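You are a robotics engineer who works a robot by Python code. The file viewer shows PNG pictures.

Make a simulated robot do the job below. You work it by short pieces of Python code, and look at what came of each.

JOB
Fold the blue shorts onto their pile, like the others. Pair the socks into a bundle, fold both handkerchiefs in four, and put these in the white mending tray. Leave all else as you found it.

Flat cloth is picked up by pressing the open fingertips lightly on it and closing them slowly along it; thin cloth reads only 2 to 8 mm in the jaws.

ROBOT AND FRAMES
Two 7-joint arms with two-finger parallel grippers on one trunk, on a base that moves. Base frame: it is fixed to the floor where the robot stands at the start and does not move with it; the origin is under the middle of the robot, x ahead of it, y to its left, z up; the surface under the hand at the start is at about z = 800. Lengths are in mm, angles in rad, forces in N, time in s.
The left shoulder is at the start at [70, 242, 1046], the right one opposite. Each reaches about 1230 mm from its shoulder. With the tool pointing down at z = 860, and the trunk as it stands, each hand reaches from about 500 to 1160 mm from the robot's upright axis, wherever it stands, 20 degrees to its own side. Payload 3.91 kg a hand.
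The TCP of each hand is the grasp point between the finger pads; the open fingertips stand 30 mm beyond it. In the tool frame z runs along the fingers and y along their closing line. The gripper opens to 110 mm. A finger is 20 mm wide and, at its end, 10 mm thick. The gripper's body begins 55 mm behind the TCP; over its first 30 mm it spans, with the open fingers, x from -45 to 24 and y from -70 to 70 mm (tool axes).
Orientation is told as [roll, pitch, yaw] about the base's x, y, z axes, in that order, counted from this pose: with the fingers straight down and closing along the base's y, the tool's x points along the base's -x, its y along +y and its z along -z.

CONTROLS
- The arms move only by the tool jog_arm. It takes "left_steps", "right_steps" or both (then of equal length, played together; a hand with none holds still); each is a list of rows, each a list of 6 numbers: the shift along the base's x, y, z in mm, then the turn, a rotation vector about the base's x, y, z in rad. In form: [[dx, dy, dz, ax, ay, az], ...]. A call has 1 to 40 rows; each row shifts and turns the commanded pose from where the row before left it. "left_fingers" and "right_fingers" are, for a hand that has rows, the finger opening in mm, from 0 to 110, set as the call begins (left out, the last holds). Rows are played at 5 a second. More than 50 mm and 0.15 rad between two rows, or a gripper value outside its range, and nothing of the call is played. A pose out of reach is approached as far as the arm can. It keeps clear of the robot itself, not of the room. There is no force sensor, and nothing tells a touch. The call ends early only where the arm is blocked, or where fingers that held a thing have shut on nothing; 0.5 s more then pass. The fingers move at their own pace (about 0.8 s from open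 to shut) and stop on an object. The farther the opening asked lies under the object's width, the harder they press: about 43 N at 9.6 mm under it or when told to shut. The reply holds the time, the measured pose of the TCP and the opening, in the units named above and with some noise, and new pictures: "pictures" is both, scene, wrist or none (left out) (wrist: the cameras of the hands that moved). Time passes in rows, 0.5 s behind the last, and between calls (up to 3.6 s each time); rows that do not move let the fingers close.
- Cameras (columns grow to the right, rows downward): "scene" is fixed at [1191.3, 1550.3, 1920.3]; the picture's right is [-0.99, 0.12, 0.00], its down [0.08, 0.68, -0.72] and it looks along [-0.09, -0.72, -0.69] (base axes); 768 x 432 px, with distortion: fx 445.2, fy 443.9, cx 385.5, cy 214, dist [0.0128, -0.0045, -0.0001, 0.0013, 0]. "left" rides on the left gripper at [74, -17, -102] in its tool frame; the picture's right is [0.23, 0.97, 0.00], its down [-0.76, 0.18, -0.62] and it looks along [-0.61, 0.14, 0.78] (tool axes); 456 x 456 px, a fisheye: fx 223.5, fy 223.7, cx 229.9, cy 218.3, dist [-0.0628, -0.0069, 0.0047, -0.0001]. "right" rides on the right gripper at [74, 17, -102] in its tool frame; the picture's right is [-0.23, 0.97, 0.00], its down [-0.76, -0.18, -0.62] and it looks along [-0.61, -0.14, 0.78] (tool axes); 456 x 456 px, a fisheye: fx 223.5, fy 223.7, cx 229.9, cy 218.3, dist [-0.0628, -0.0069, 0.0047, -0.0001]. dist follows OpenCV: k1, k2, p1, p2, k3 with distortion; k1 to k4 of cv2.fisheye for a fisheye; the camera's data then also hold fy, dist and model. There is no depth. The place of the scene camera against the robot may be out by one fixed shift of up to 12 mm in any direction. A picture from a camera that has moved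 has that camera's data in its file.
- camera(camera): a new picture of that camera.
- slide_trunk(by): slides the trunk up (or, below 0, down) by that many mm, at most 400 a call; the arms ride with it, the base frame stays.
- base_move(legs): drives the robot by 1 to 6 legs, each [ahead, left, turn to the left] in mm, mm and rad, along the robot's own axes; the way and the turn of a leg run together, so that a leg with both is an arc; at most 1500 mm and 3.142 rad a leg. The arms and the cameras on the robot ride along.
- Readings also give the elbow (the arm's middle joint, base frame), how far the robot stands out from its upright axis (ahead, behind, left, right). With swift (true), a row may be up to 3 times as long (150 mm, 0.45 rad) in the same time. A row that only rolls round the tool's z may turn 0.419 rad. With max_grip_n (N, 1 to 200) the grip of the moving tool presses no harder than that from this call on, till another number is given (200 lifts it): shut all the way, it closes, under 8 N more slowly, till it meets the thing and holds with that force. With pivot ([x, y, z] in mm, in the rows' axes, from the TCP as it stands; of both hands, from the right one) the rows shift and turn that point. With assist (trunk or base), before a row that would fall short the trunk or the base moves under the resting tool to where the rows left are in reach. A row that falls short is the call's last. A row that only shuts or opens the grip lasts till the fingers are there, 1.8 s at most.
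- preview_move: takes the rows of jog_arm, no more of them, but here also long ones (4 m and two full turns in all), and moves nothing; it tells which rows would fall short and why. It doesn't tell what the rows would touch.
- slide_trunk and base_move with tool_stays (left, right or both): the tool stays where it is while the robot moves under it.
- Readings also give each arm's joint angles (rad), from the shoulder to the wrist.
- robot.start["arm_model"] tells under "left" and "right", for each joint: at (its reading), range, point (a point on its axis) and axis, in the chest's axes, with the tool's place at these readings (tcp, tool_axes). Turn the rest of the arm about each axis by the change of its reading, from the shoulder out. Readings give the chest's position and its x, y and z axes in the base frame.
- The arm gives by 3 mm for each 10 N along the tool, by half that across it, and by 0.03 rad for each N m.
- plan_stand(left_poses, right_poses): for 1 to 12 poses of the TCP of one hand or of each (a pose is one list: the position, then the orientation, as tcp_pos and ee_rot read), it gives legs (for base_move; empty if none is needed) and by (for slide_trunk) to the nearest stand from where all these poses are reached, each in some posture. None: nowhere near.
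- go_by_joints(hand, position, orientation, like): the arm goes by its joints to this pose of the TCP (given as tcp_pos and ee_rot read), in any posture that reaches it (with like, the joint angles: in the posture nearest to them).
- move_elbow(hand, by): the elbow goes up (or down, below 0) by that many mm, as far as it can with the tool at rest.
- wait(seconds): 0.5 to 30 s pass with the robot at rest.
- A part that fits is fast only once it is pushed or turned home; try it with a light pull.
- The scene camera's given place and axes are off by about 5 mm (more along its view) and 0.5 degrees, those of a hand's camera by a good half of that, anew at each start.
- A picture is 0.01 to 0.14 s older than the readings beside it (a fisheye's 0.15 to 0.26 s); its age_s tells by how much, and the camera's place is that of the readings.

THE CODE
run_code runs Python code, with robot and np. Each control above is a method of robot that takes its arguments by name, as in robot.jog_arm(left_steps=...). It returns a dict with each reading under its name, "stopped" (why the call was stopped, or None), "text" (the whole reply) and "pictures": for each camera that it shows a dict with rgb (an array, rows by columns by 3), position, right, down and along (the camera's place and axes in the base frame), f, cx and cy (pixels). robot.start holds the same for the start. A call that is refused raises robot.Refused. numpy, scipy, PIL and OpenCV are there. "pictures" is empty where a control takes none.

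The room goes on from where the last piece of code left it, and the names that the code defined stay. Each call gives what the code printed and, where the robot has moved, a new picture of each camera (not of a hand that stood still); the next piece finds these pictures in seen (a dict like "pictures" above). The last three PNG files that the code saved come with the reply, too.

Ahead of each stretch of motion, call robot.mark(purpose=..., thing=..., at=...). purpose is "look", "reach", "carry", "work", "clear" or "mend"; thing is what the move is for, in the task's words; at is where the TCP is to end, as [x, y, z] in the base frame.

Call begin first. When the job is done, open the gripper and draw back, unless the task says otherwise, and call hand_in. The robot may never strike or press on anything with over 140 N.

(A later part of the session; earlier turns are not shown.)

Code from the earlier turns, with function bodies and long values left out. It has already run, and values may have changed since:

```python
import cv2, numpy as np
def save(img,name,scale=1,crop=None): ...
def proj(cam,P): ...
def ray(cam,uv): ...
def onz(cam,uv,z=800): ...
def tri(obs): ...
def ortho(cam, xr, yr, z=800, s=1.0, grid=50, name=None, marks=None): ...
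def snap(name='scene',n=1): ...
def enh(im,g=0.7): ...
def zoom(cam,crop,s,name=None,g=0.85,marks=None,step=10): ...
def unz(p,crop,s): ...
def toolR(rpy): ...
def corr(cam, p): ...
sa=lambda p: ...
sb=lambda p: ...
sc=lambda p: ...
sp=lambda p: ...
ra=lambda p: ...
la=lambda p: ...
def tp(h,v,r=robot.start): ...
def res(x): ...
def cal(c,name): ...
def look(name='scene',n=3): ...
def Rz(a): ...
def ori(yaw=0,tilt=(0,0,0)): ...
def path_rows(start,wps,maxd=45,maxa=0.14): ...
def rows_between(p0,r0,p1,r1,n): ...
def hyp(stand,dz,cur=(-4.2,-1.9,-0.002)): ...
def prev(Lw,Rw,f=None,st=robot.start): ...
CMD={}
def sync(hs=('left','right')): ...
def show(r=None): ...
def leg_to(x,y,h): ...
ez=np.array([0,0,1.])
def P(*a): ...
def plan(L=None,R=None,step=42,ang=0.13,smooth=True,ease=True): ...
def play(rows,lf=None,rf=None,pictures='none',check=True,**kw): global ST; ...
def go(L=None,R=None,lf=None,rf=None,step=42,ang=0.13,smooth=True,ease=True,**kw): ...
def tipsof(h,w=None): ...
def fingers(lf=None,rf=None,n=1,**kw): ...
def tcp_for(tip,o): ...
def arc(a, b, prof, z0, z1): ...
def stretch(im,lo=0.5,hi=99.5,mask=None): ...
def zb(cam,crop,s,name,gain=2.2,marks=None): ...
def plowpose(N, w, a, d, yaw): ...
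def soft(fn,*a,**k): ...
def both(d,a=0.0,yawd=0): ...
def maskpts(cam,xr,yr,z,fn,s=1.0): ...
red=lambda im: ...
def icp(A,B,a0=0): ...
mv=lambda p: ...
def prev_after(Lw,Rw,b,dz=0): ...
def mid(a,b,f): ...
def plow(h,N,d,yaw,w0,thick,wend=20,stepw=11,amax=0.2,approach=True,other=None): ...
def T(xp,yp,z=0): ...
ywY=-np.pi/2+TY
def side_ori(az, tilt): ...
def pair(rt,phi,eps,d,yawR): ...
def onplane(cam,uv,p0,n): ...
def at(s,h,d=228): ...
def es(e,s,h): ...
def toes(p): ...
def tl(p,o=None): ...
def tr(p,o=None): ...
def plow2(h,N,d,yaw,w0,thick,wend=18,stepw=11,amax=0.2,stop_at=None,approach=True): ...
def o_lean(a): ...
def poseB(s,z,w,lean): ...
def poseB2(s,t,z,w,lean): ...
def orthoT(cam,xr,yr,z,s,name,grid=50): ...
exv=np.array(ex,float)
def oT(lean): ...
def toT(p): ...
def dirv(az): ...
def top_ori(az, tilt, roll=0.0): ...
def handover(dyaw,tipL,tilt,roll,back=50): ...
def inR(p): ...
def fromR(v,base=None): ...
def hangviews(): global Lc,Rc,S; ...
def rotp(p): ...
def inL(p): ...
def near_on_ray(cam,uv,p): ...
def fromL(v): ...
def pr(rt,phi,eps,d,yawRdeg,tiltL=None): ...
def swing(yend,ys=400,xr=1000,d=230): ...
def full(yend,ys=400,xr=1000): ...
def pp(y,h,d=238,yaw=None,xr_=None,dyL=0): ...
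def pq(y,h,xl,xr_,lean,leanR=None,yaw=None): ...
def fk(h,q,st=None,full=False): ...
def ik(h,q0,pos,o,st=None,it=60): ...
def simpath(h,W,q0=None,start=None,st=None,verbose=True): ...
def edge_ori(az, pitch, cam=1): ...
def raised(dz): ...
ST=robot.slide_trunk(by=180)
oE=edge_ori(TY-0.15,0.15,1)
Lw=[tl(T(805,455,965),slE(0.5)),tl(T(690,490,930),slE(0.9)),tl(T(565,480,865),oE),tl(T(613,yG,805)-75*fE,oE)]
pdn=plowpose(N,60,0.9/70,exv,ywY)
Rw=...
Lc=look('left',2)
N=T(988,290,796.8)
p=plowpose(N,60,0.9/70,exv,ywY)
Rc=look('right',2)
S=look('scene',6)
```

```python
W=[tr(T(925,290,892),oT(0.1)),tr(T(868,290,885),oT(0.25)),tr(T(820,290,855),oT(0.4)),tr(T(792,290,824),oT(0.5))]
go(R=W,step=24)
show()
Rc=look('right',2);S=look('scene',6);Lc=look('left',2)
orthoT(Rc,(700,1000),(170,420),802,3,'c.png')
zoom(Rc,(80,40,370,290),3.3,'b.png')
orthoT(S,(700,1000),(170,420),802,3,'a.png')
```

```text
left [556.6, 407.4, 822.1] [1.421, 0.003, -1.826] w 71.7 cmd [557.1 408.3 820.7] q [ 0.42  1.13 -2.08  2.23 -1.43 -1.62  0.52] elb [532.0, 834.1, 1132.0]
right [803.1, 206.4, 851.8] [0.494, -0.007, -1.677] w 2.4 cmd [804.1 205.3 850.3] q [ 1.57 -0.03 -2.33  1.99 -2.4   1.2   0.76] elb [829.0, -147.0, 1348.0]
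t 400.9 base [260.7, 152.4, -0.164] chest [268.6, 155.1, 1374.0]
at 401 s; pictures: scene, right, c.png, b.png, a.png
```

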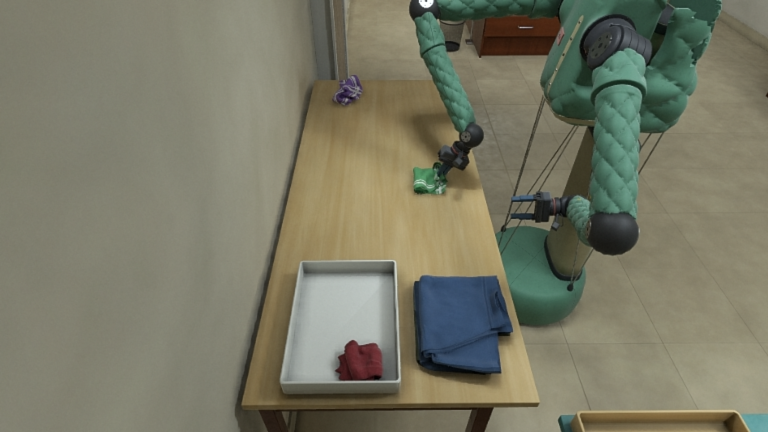

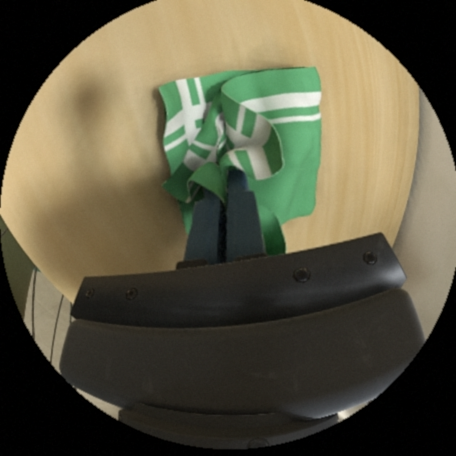

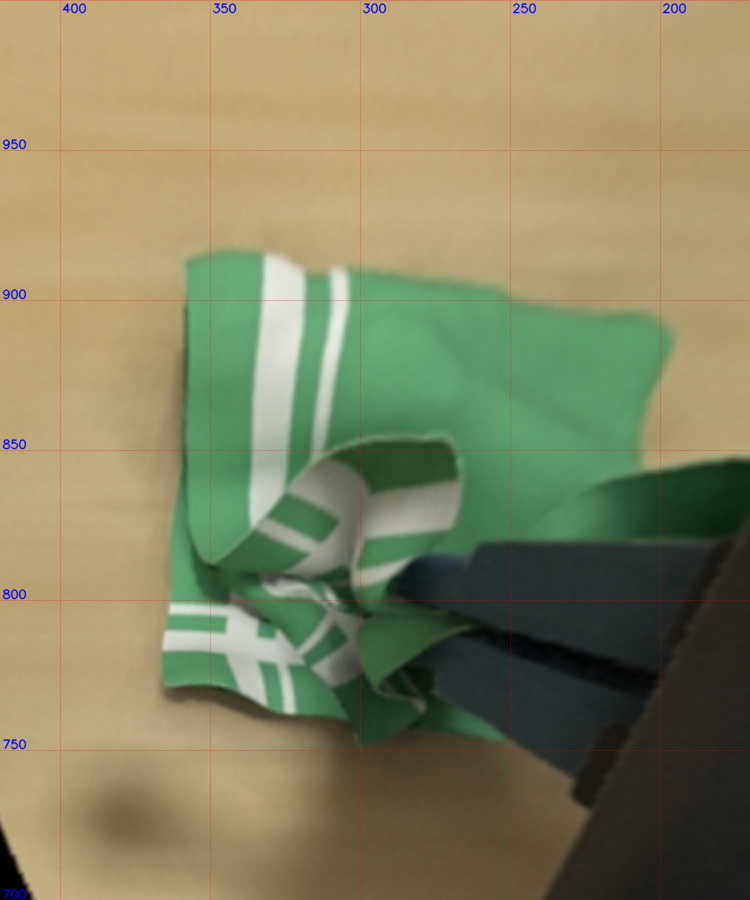

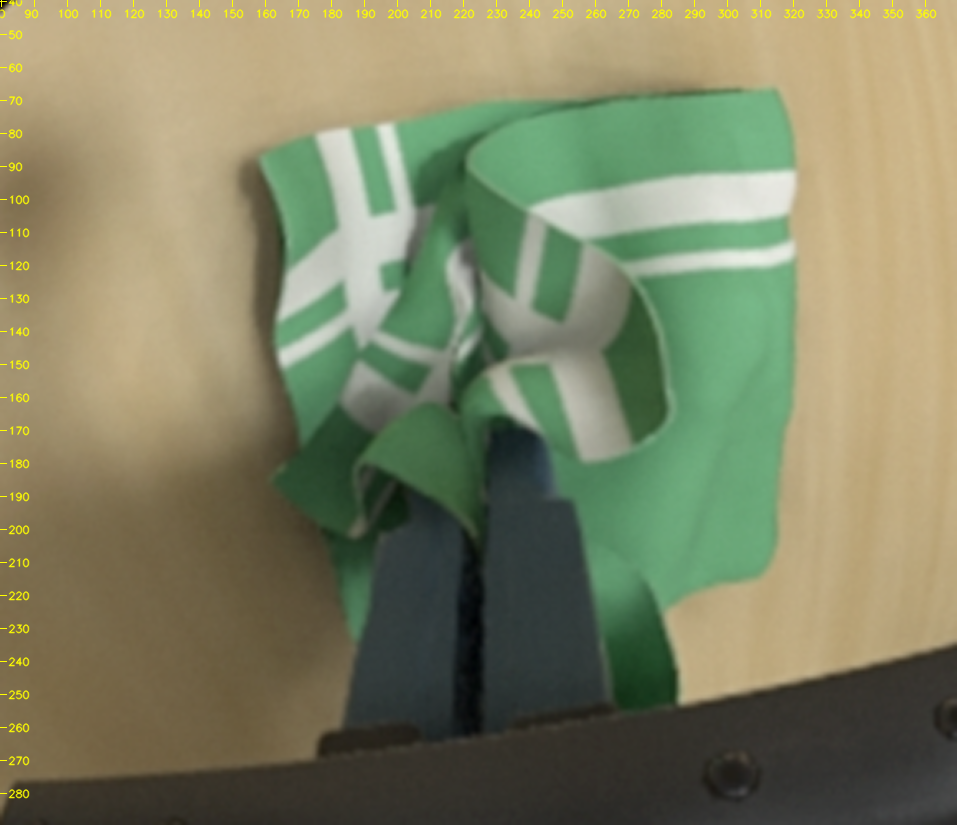

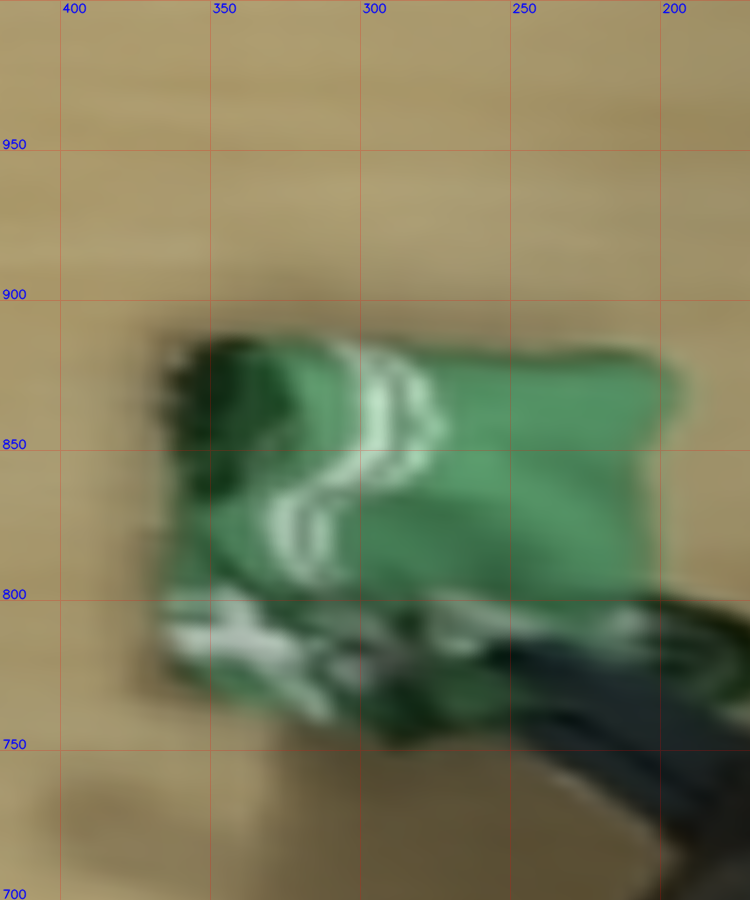

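```python
def poseI(x,y,z,w,lean):
    # pose by the inner (+x') finger's inner tip edge; lean>0: top of the hand toward -x'
    o=oT(lean);u=(-exv*np.cos(lean)-ez*np.sin(lean))
    return (tcp_for(T(x,y,z)+u*w/2,o),o)
go(R=[tr(T(786,290,810),oT(0.45))],step=12)
soft(go,R=[poseI(792,290,818,22,0.3),poseI(797,290,818,44,0.1)],rf=44,step=10,ease=False)
show()
Rc=look('right',2);S=look('scene',6);Lc=look('left',2)
orthoT(Rc,(700,1000),(170,420),802,3,'c.png')
zoom(Rc,(80,40,370,290),3.3,'b.png')
orthoT(S,(700,1000),(170,420),802,3,'a.png')
```

```text
left [556.8, 408.0, 821.9] [1.421, 0.003, -1.826] w 71.7 cmd [557.1 408.3 820.7] q [ 0.42  1.14 -2.09  2.23 -1.43 -1.62  0.52] elb [532.0, 835.0, 1132.0]
right [797.7, 207.3, 847.0] [0.096, -0.007, -1.674] w 43.5 cmd [798.7 205.9 845.7] q [ 1.53  0.08 -2.22  1.91 -1.98  1.01  0.37] elb [821.0, -198.0, 1331.0]
t 402.9 base [260.7, 152.4, -0.164] chest [268.9, 154.7, 1372.1]
at 403 s; pictures: scene, right, c.png, b.png, a.png
```

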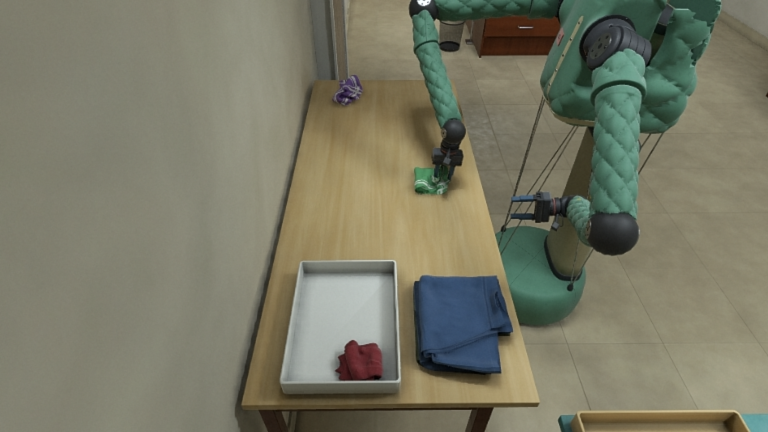

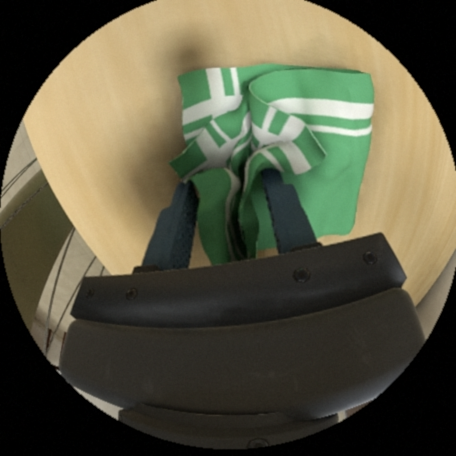

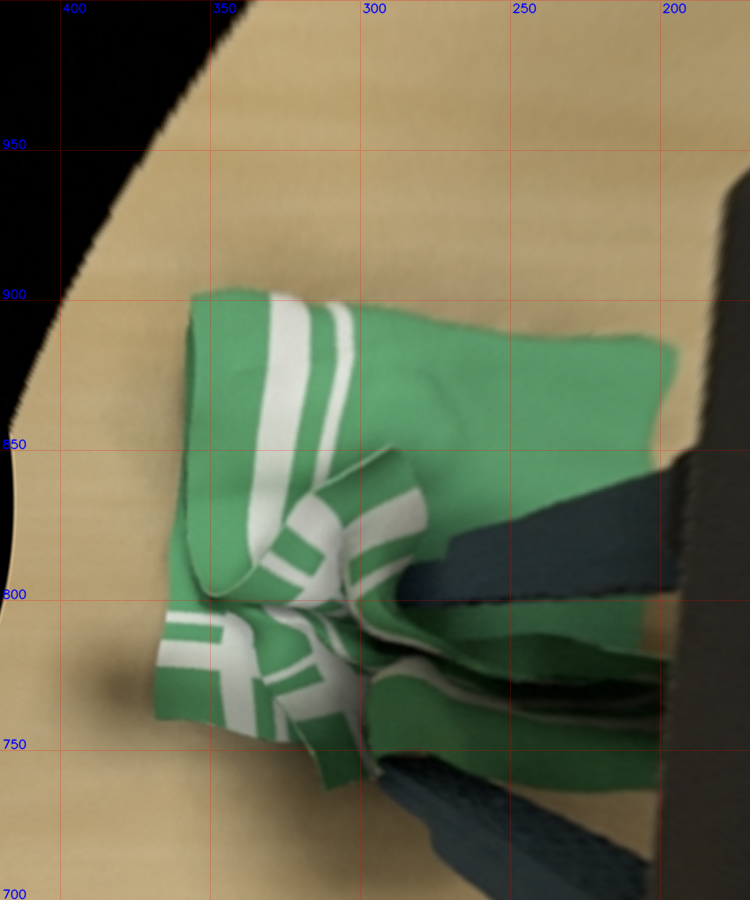

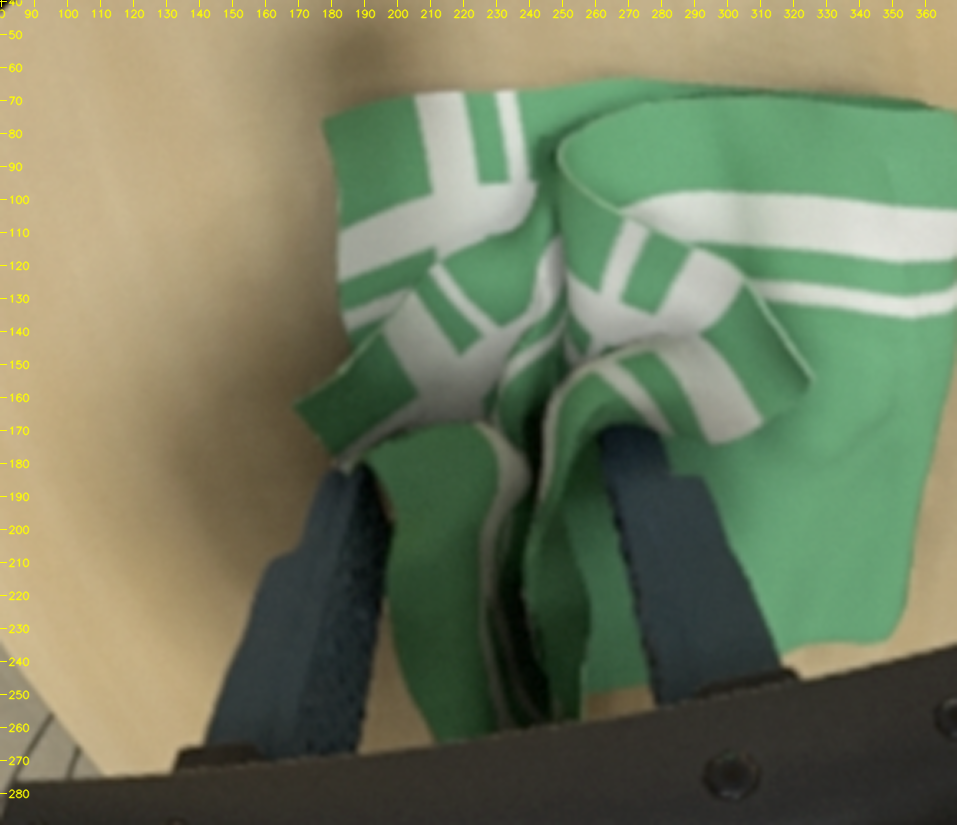

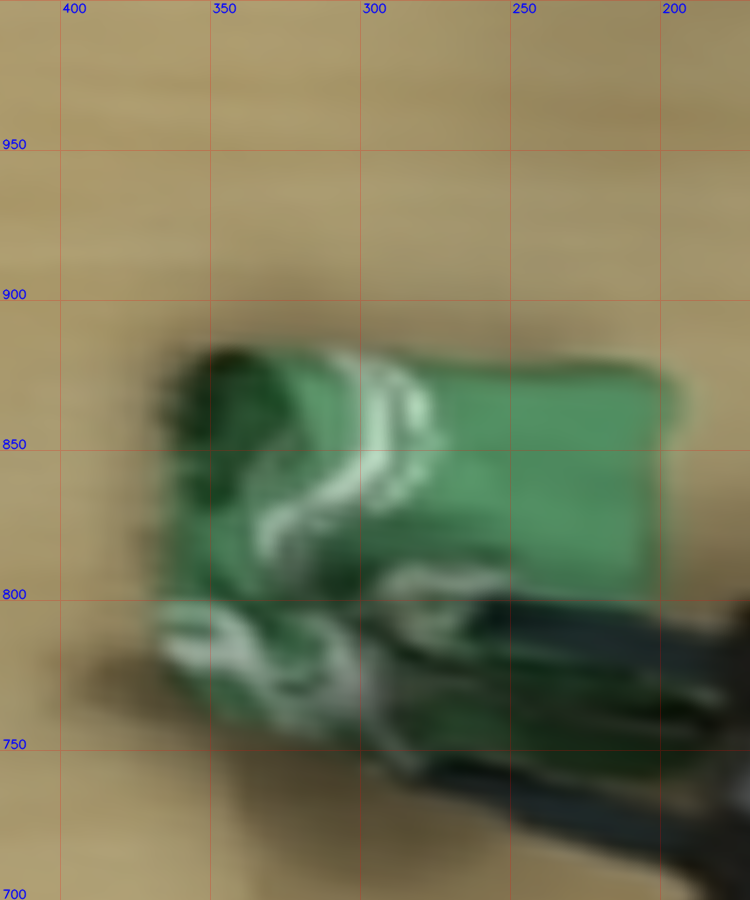

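```python
W=[poseI(799,308,813,56,-0.08),poseI(775,320,809,56,-0.15),poseI(745,326,807.5,56,-0.15)]
robot.mark(purpose='work',thing='green handkerchief',at=W[-1][0].tolist())
soft(go,R=W,rf=56,step=12,ease=False)
show()
Rc=look('right',2);S=look('scene',6);Lc=look('left',2)
orthoT(Rc,(660,960),(170,420),802,3,'c.png')
zoom(Rc,(120,40,420,290),3.2,'b.png')
orthoT(S,(660,960),(170,420),802,3,'a.png')
```

```text
left [556.7, 407.8, 821.9] [1.421, 0.003, -1.826] w 71.7 cmd [557.1 408.3 820.7] q [ 0.42  1.13 -2.08  2.22 -1.43 -1.62  0.53] elb [532.0, 834.0, 1133.0]
right [751.6, 247.4, 842.7] [-0.15, 0.0, -1.674] w 55.8 cmd [752.5 247.1 841.3] q [ 1.47  0.04 -2.17  1.86 -1.71  0.99  0.21] elb [820.0, -181.0, 1301.0]
t 404.7 base [260.7, 152.4, -0.164] chest [268.5, 155.0, 1376.2]
at 405 s; pictures: scene, right, c.png, b.png, a.png
```

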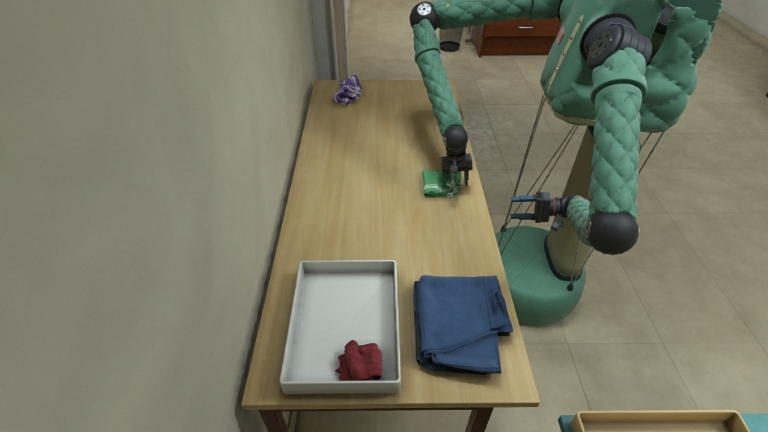

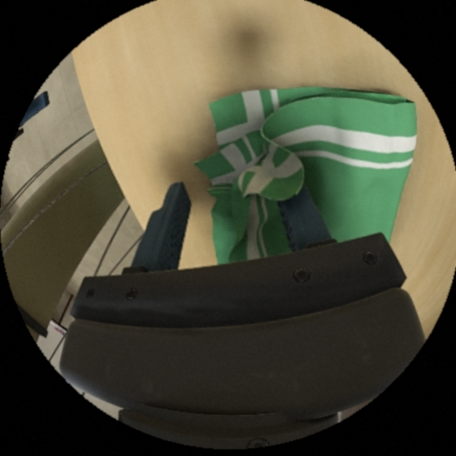

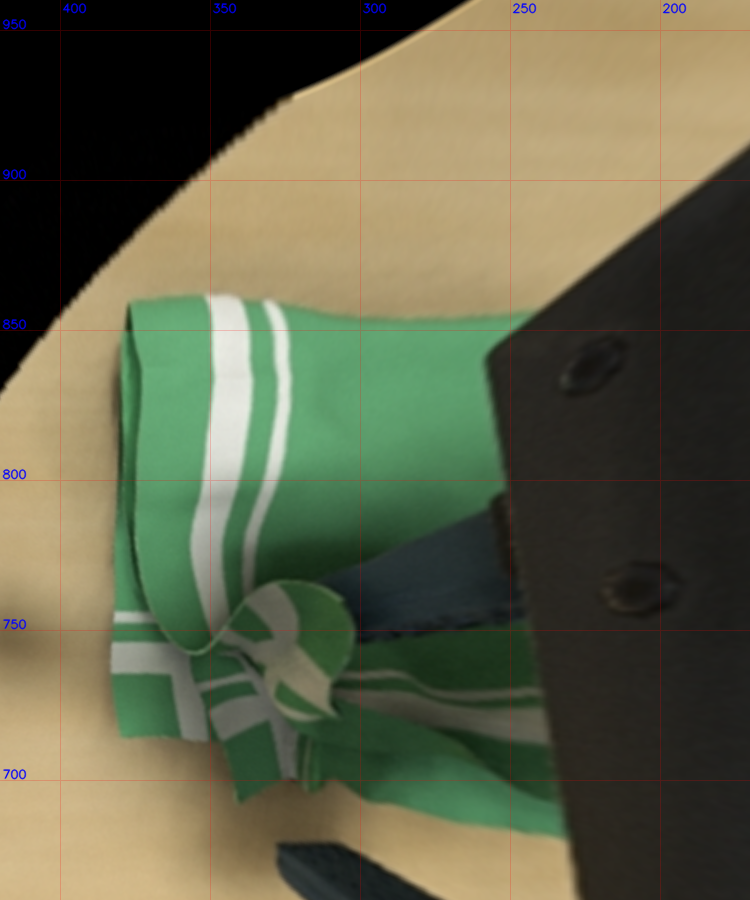

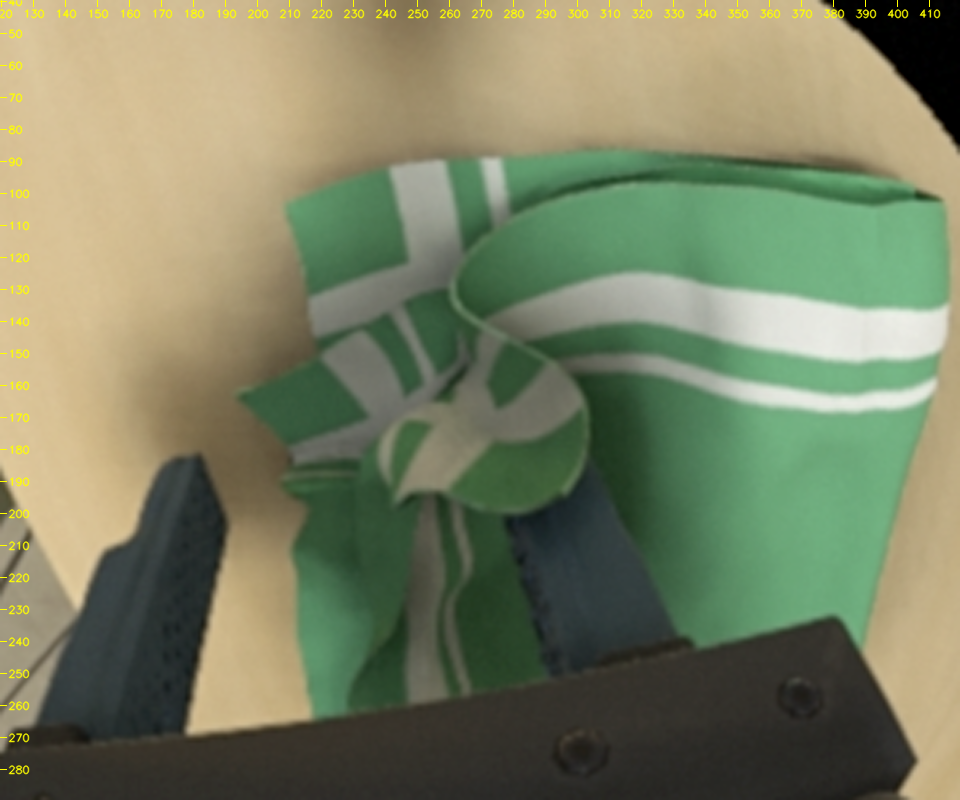

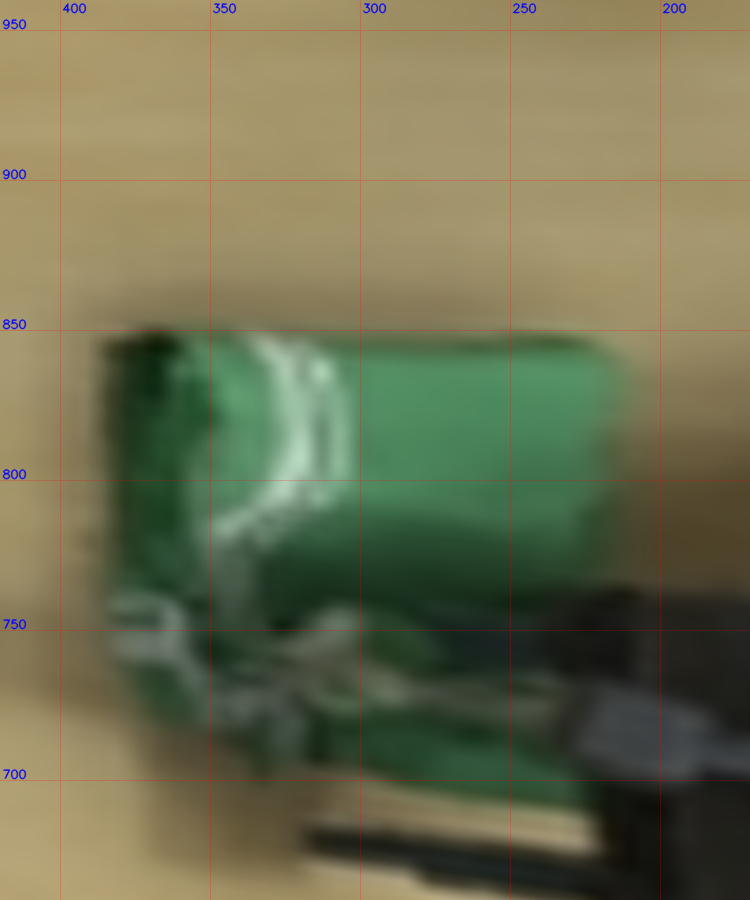

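```python
W=[poseI(746,334,822,56,-0.1),poseI(722,342,822,56,-0.05),poseI(695,346,816,56,-0.05)]
robot.mark(purpose='work',thing='green handkerchief',at=W[-1][0].tolist())
soft(go,R=W,step=12,ease=False)
show()
Rc=look('right',2);S=look('scene',6);Lc=look('left',2)
orthoT(Rc,(640,940),(170,420),802,3,'c.png')
zoom(Rc,(120,40,420,290),3.2,'b.png')
zoom(Lc,(160,60,340,270),4,'a.png')
```

```text
left [556.8, 407.6, 821.9] [1.421, 0.003, -1.826] w 71.7 cmd [557.1 408.3 820.7] q [ 0.42  1.13 -2.08  2.23 -1.43 -1.62  0.52] elb [532.0, 834.0, 1132.0]
right [701.0, 272.8, 849.0] [-0.052, -0.003, -1.676] w 55.8 cmd [701.7 272.6 847.4] q [ 1.48 -0.03 -2.19  1.95 -1.87  1.02  0.45] elb [825.0, -140.0, 1304.0]
t 406.4 base [260.7, 152.4, -0.164] chest [268.4, 155.1, 1374.1]
at 407 s; pictures: scene, right, c.png, b.png, a.png
```

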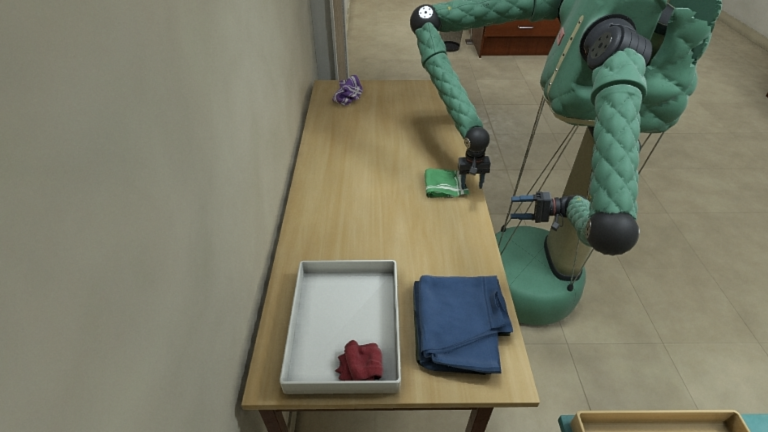

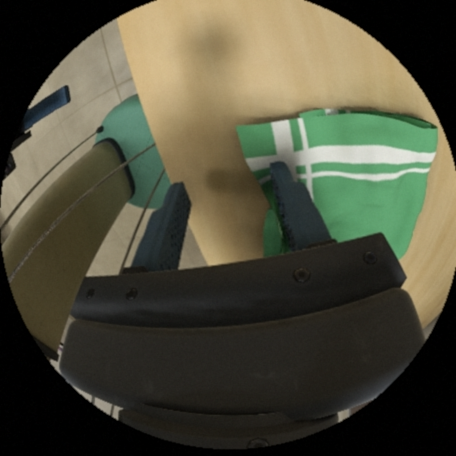

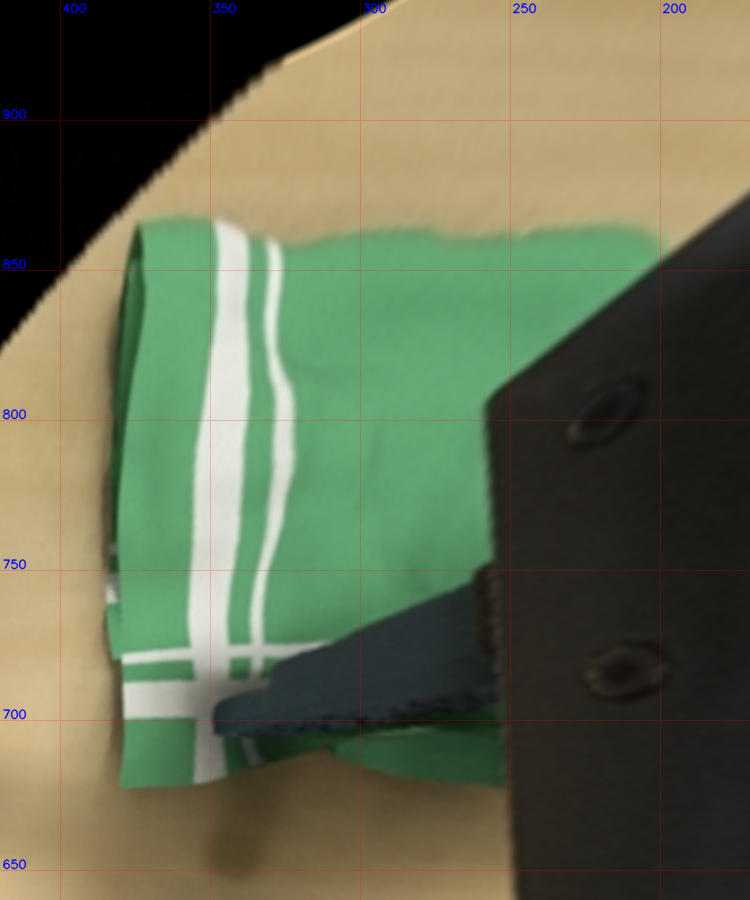

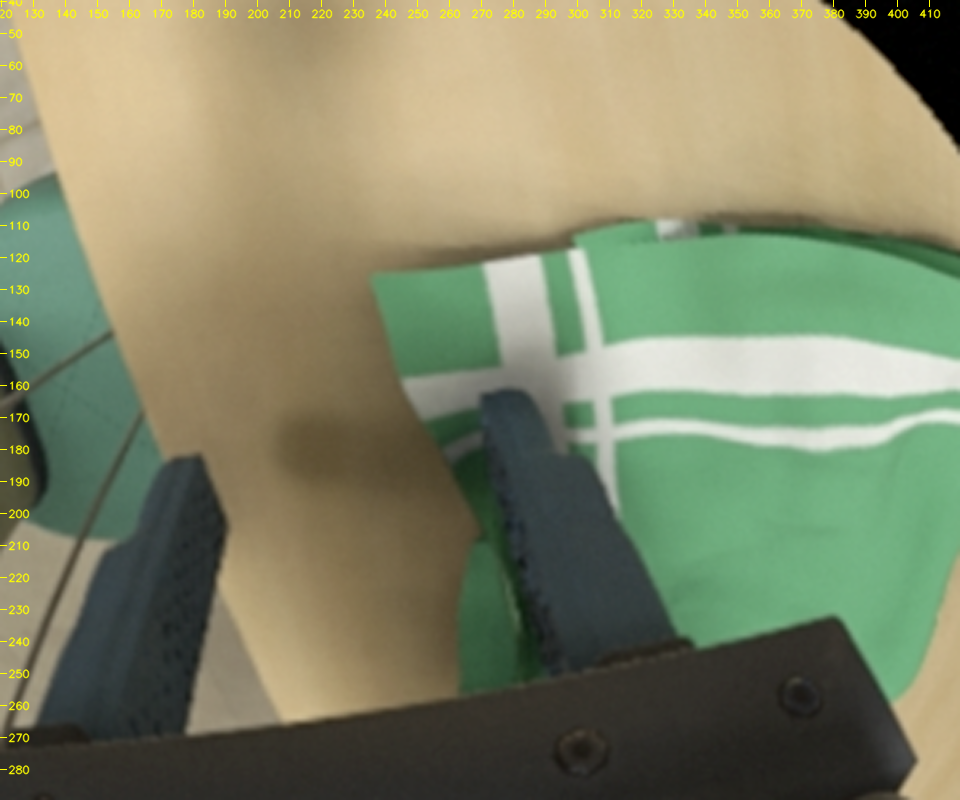

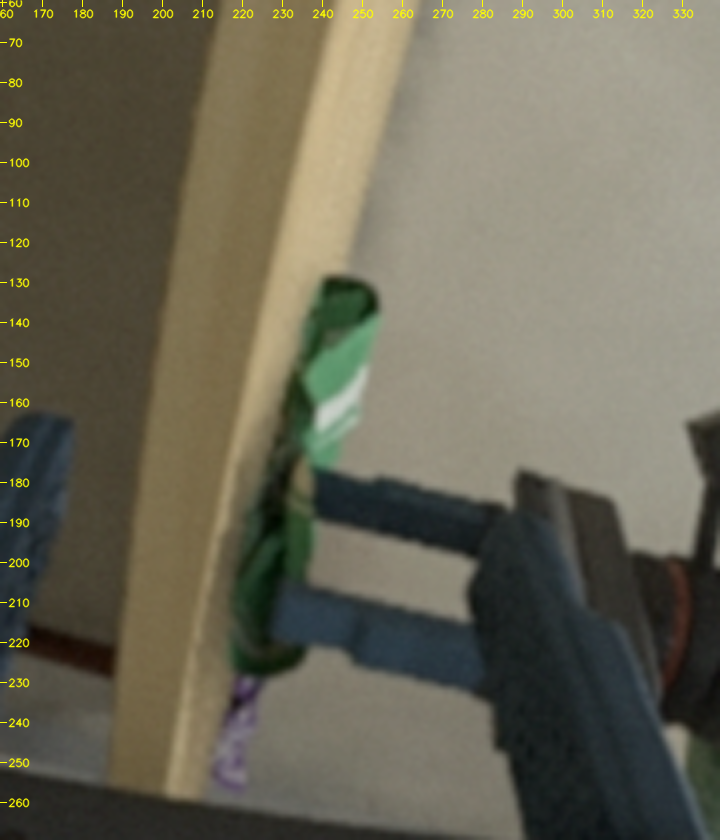

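```python
W=[tr(T(680,340,850),oT(0)),tr(T(760,320,885),oT(0))]
robot.mark(purpose='reach',thing='green handkerchief',at=W[-1][0].tolist())
soft(go,R=W,step=24,rf=70)
show()
Rc=look('right',3);S=look('scene',6);Lc=look('left',3)
orthoT(Rc,(620,920),(170,420),802,3,'c.png')
zoom(Lc,(190,100,280,250),6,'b.png')
orthoT(S,(620,920),(170,420),802,3,'a.png')
```

```text
left [556.8, 407.7, 821.6] [1.421, 0.003, -1.826] w 71.7 cmd [557.1 408.3 820.7] q [ 0.42  1.13 -2.08  2.22 -1.43 -1.62  0.53] elb [532.0, 834.0, 1133.0]
right [789.2, 237.7, 916.5] [-0.005, -0.005, -1.676] w 69.7 cmd [789.8 237.  915. ] q [ 1.6   0.06 -2.14  1.93 -1.76  1.03  0.29] elb [824.0, -189.0, 1373.0]
t 408.3 base [260.7, 152.4, -0.164] chest [268.8, 154.5, 1375.6]
at 408 s; pictures: scene, right, c.png, b.png, a.png
```

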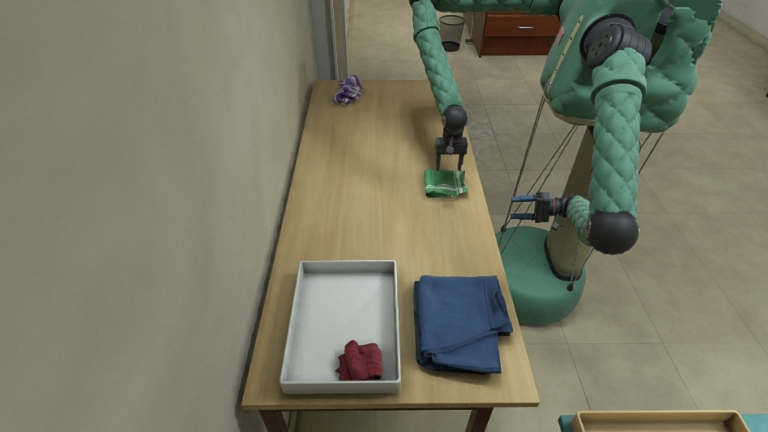

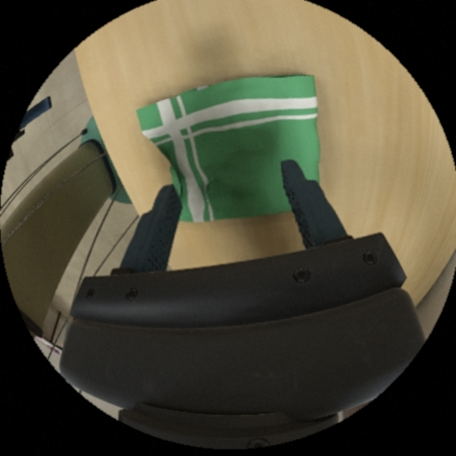

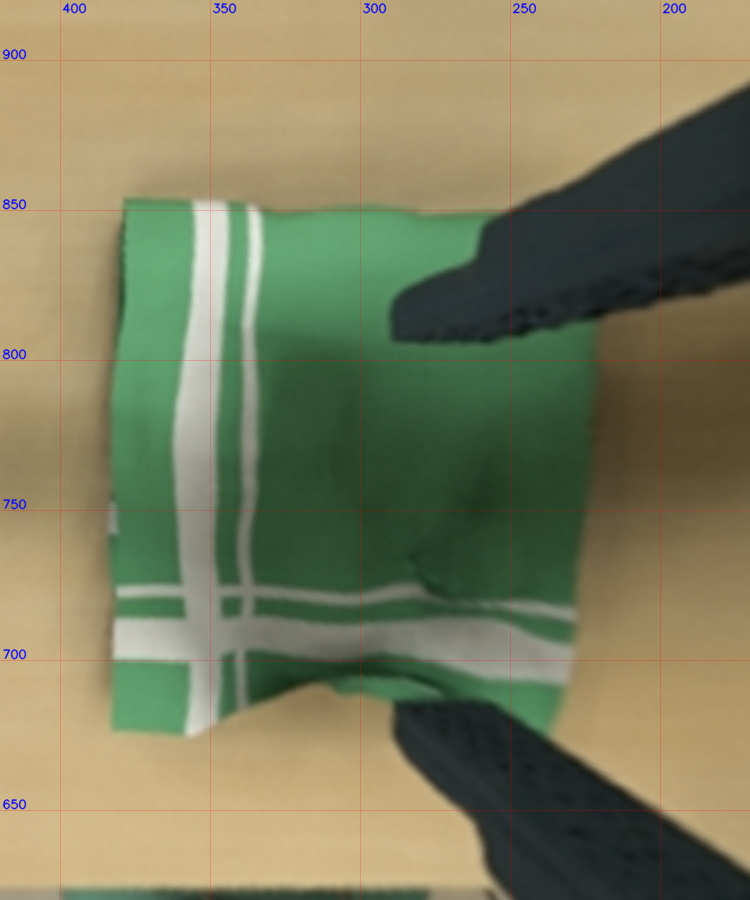

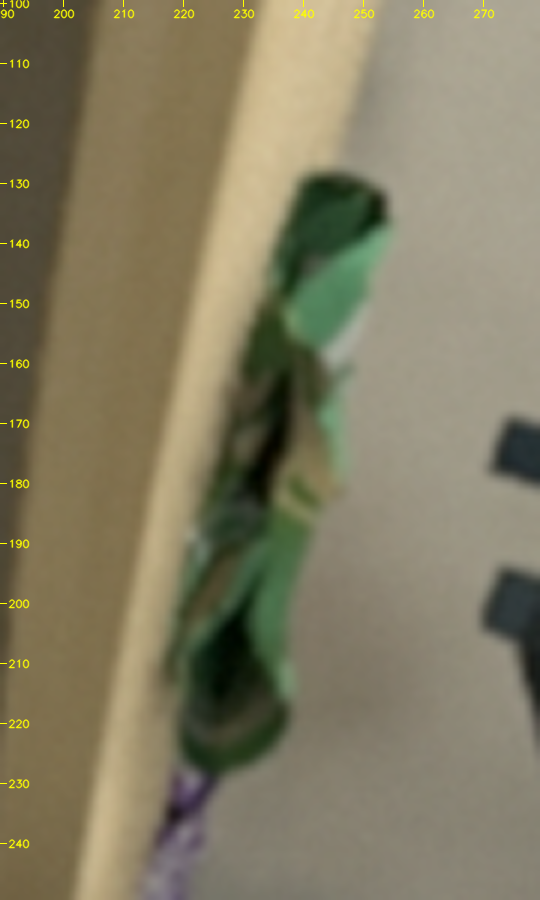

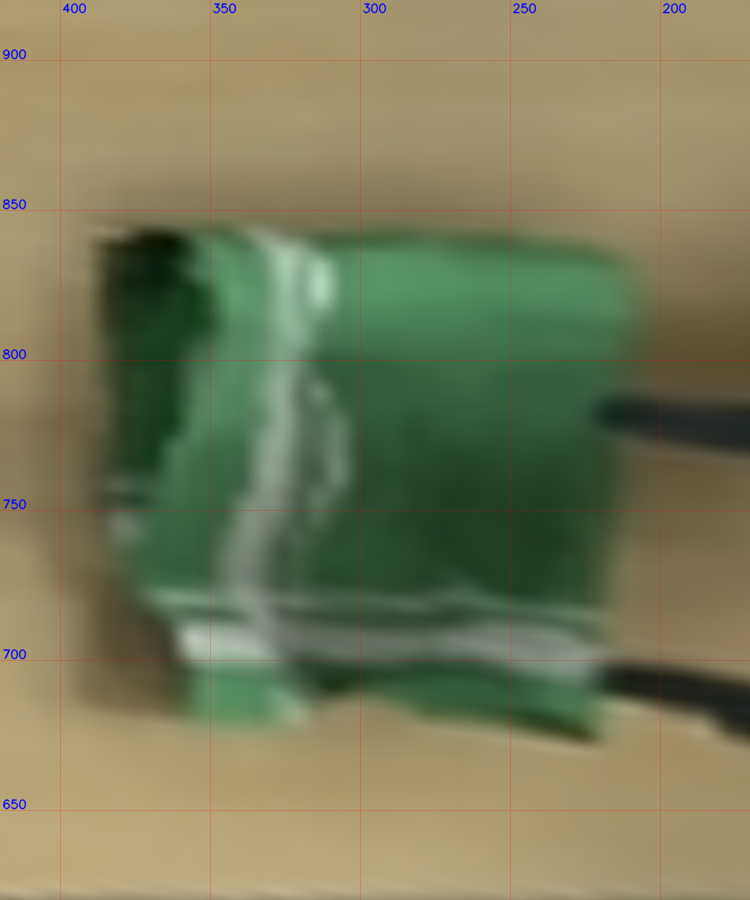

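```python
orthoT(Rc,(560,700),(200,560),800.2,2.7,'c.png',grid=20)
Ed=[]
g=enh(Lc['rgb'],0.85)
zoom(Lc,(150,0,300,270),3.5,'b.png',marks=[proj(Lc,T(x,y,z)) for x in (622,) for z in (800.2,775) for y in range(300,700,40)])
```

```text
at 408 s; pictures: c.png, b.png
```

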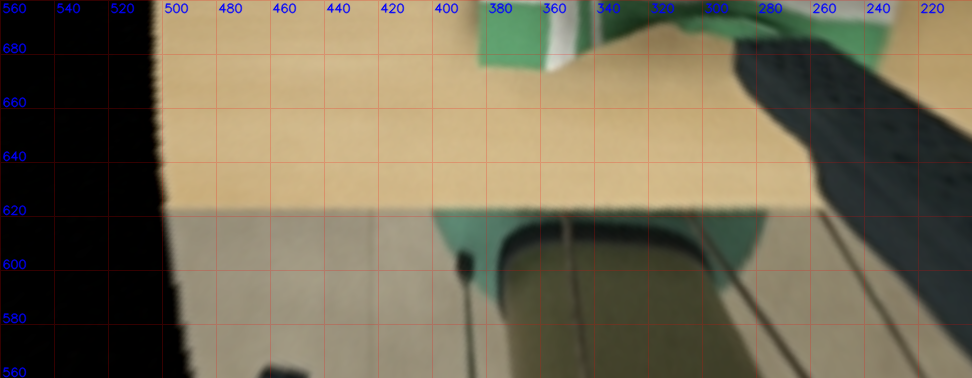

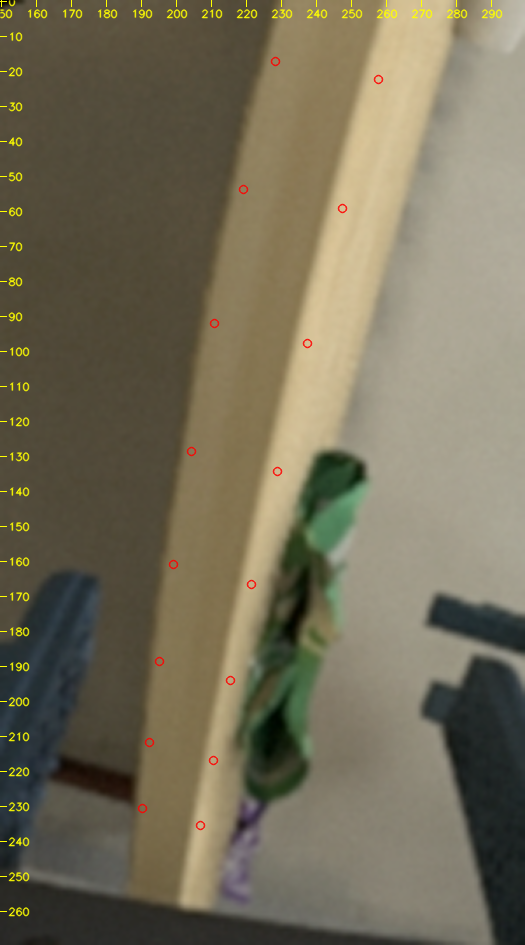

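```python
robot.mark(purpose='carry',thing='green handkerchief',at=T(682,450,831).tolist())
soft(go,R=[tr(T(775,308,830),oT(0)),tr(T(775,308,801.5),oT(0))],rf=56,step=22)
print(ST['right_tcp_pos'],CMD['right'][0])
soft(go,R=[tr(T(682,450,801.5),oT(0))],step=24)
show()
Rc=look('right',3);S=look('scene',6);Lc=look('left',3)
orthoT(Rc,(540,840),(320,570),802,3,'c.png')
zoom(Lc,(140,40,320,270),4,'b.png')
orthoT(S,(540,840),(320,570),802,3,'a.png')
```

```text
[802.8, 223.8, 833.0] [803.461 223.472 831.5  ]
left [556.9, 407.3, 822.0] [1.421, 0.003, -1.826] w 71.7 cmd [557.1 408.3 820.7] q [ 0.42  1.13 -2.08  2.22 -1.43 -1.62  0.52] elb [532.0, 834.0, 1132.0]
right [725.2, 375.2, 833.5] [0.002, -0.007, -1.676] w 55.8 cmd [726.2 374.6 831.5] q [ 1.38 -0.17 -2.11  1.74 -1.88  1.12  0.41] elb [817.0, -61.0, 1257.0]
t 412.0 base [260.7, 152.4, -0.164] chest [268.5, 155.8, 1374.9]
at 412 s; pictures: scene, right, c.png, b.png, a.png
```

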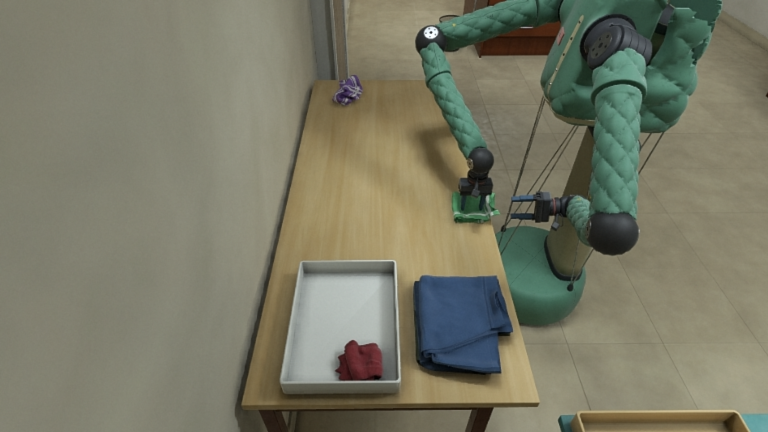

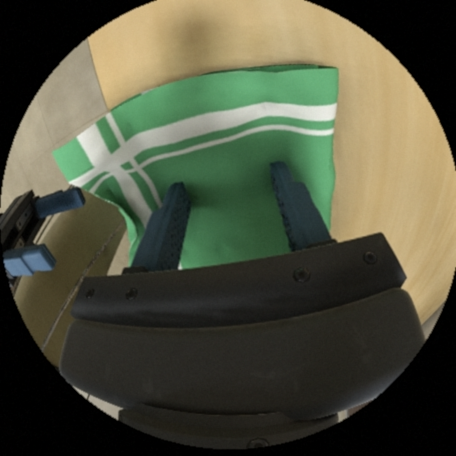

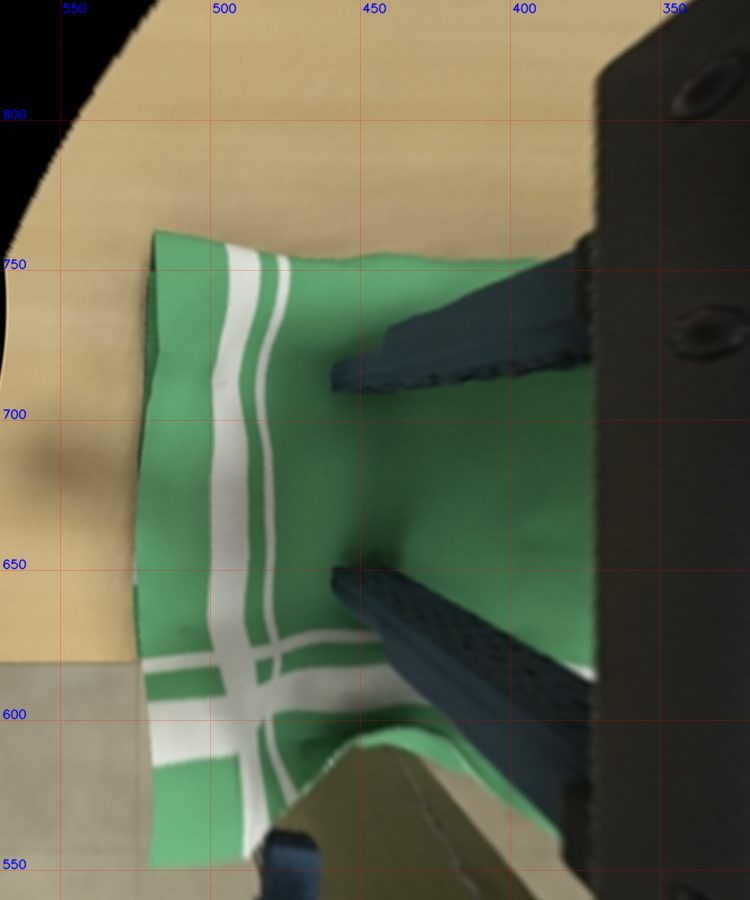

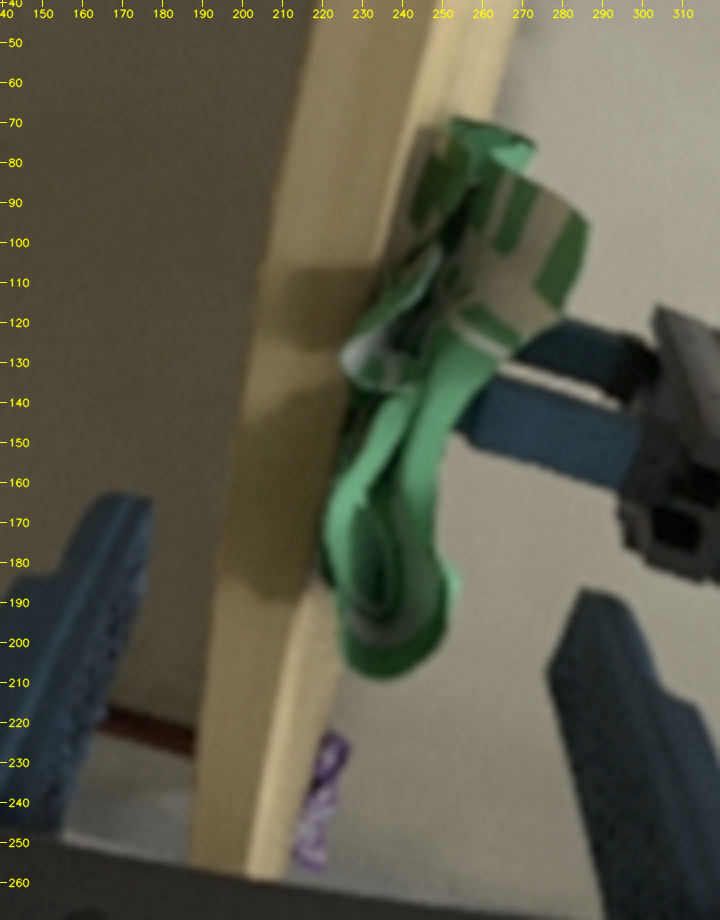

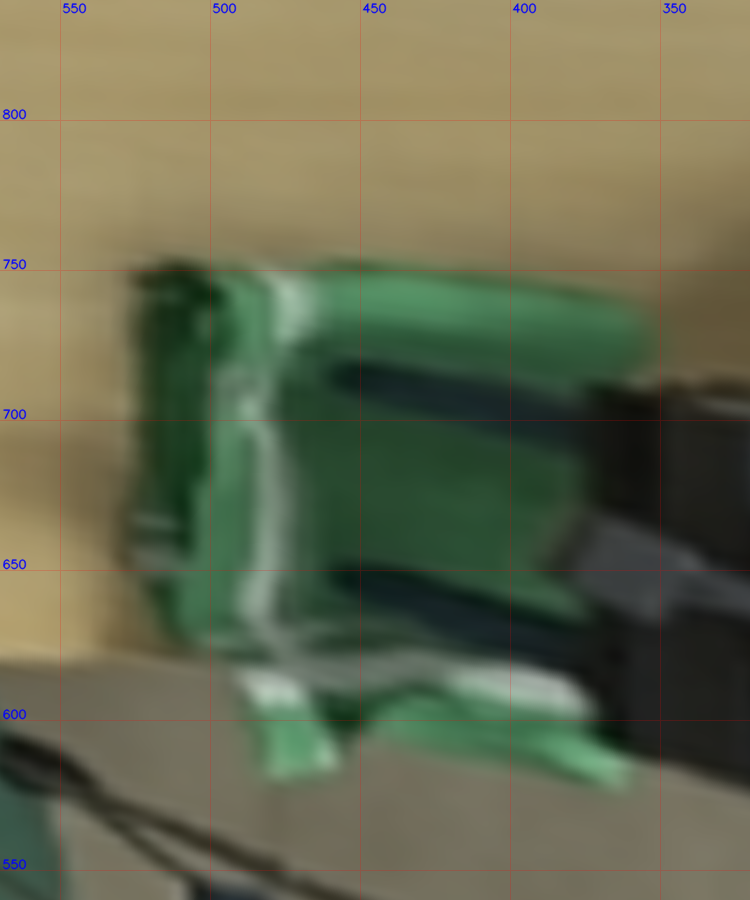

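```python
W=[tl(T(575,448,814),oE),tl(T(615,442,812),oE)]
robot.mark(purpose='reach',thing='green handkerchief',at=W[-1][0].tolist())
go(L=W,lf=56,step=20)
Lc=look('left',2);zoom(Lc,(160,90,310,270),4,'a.png')
soft(fingers,lf=0,n=2)
print(ST['left_gripper_width'],ST['left_tcp_pos'])
Rc=look('right',2);Lc=look('left',2)
orthoT(Rc,(540,840),(320,570),808,3,'c.png')
zoom(Lc,(160,60,340,270),4,'b.png')
```

```text
2.0 [629.7, 381.0, 817.9]
at 415 s; pictures: scene, left, a.png, c.png, b.png
```

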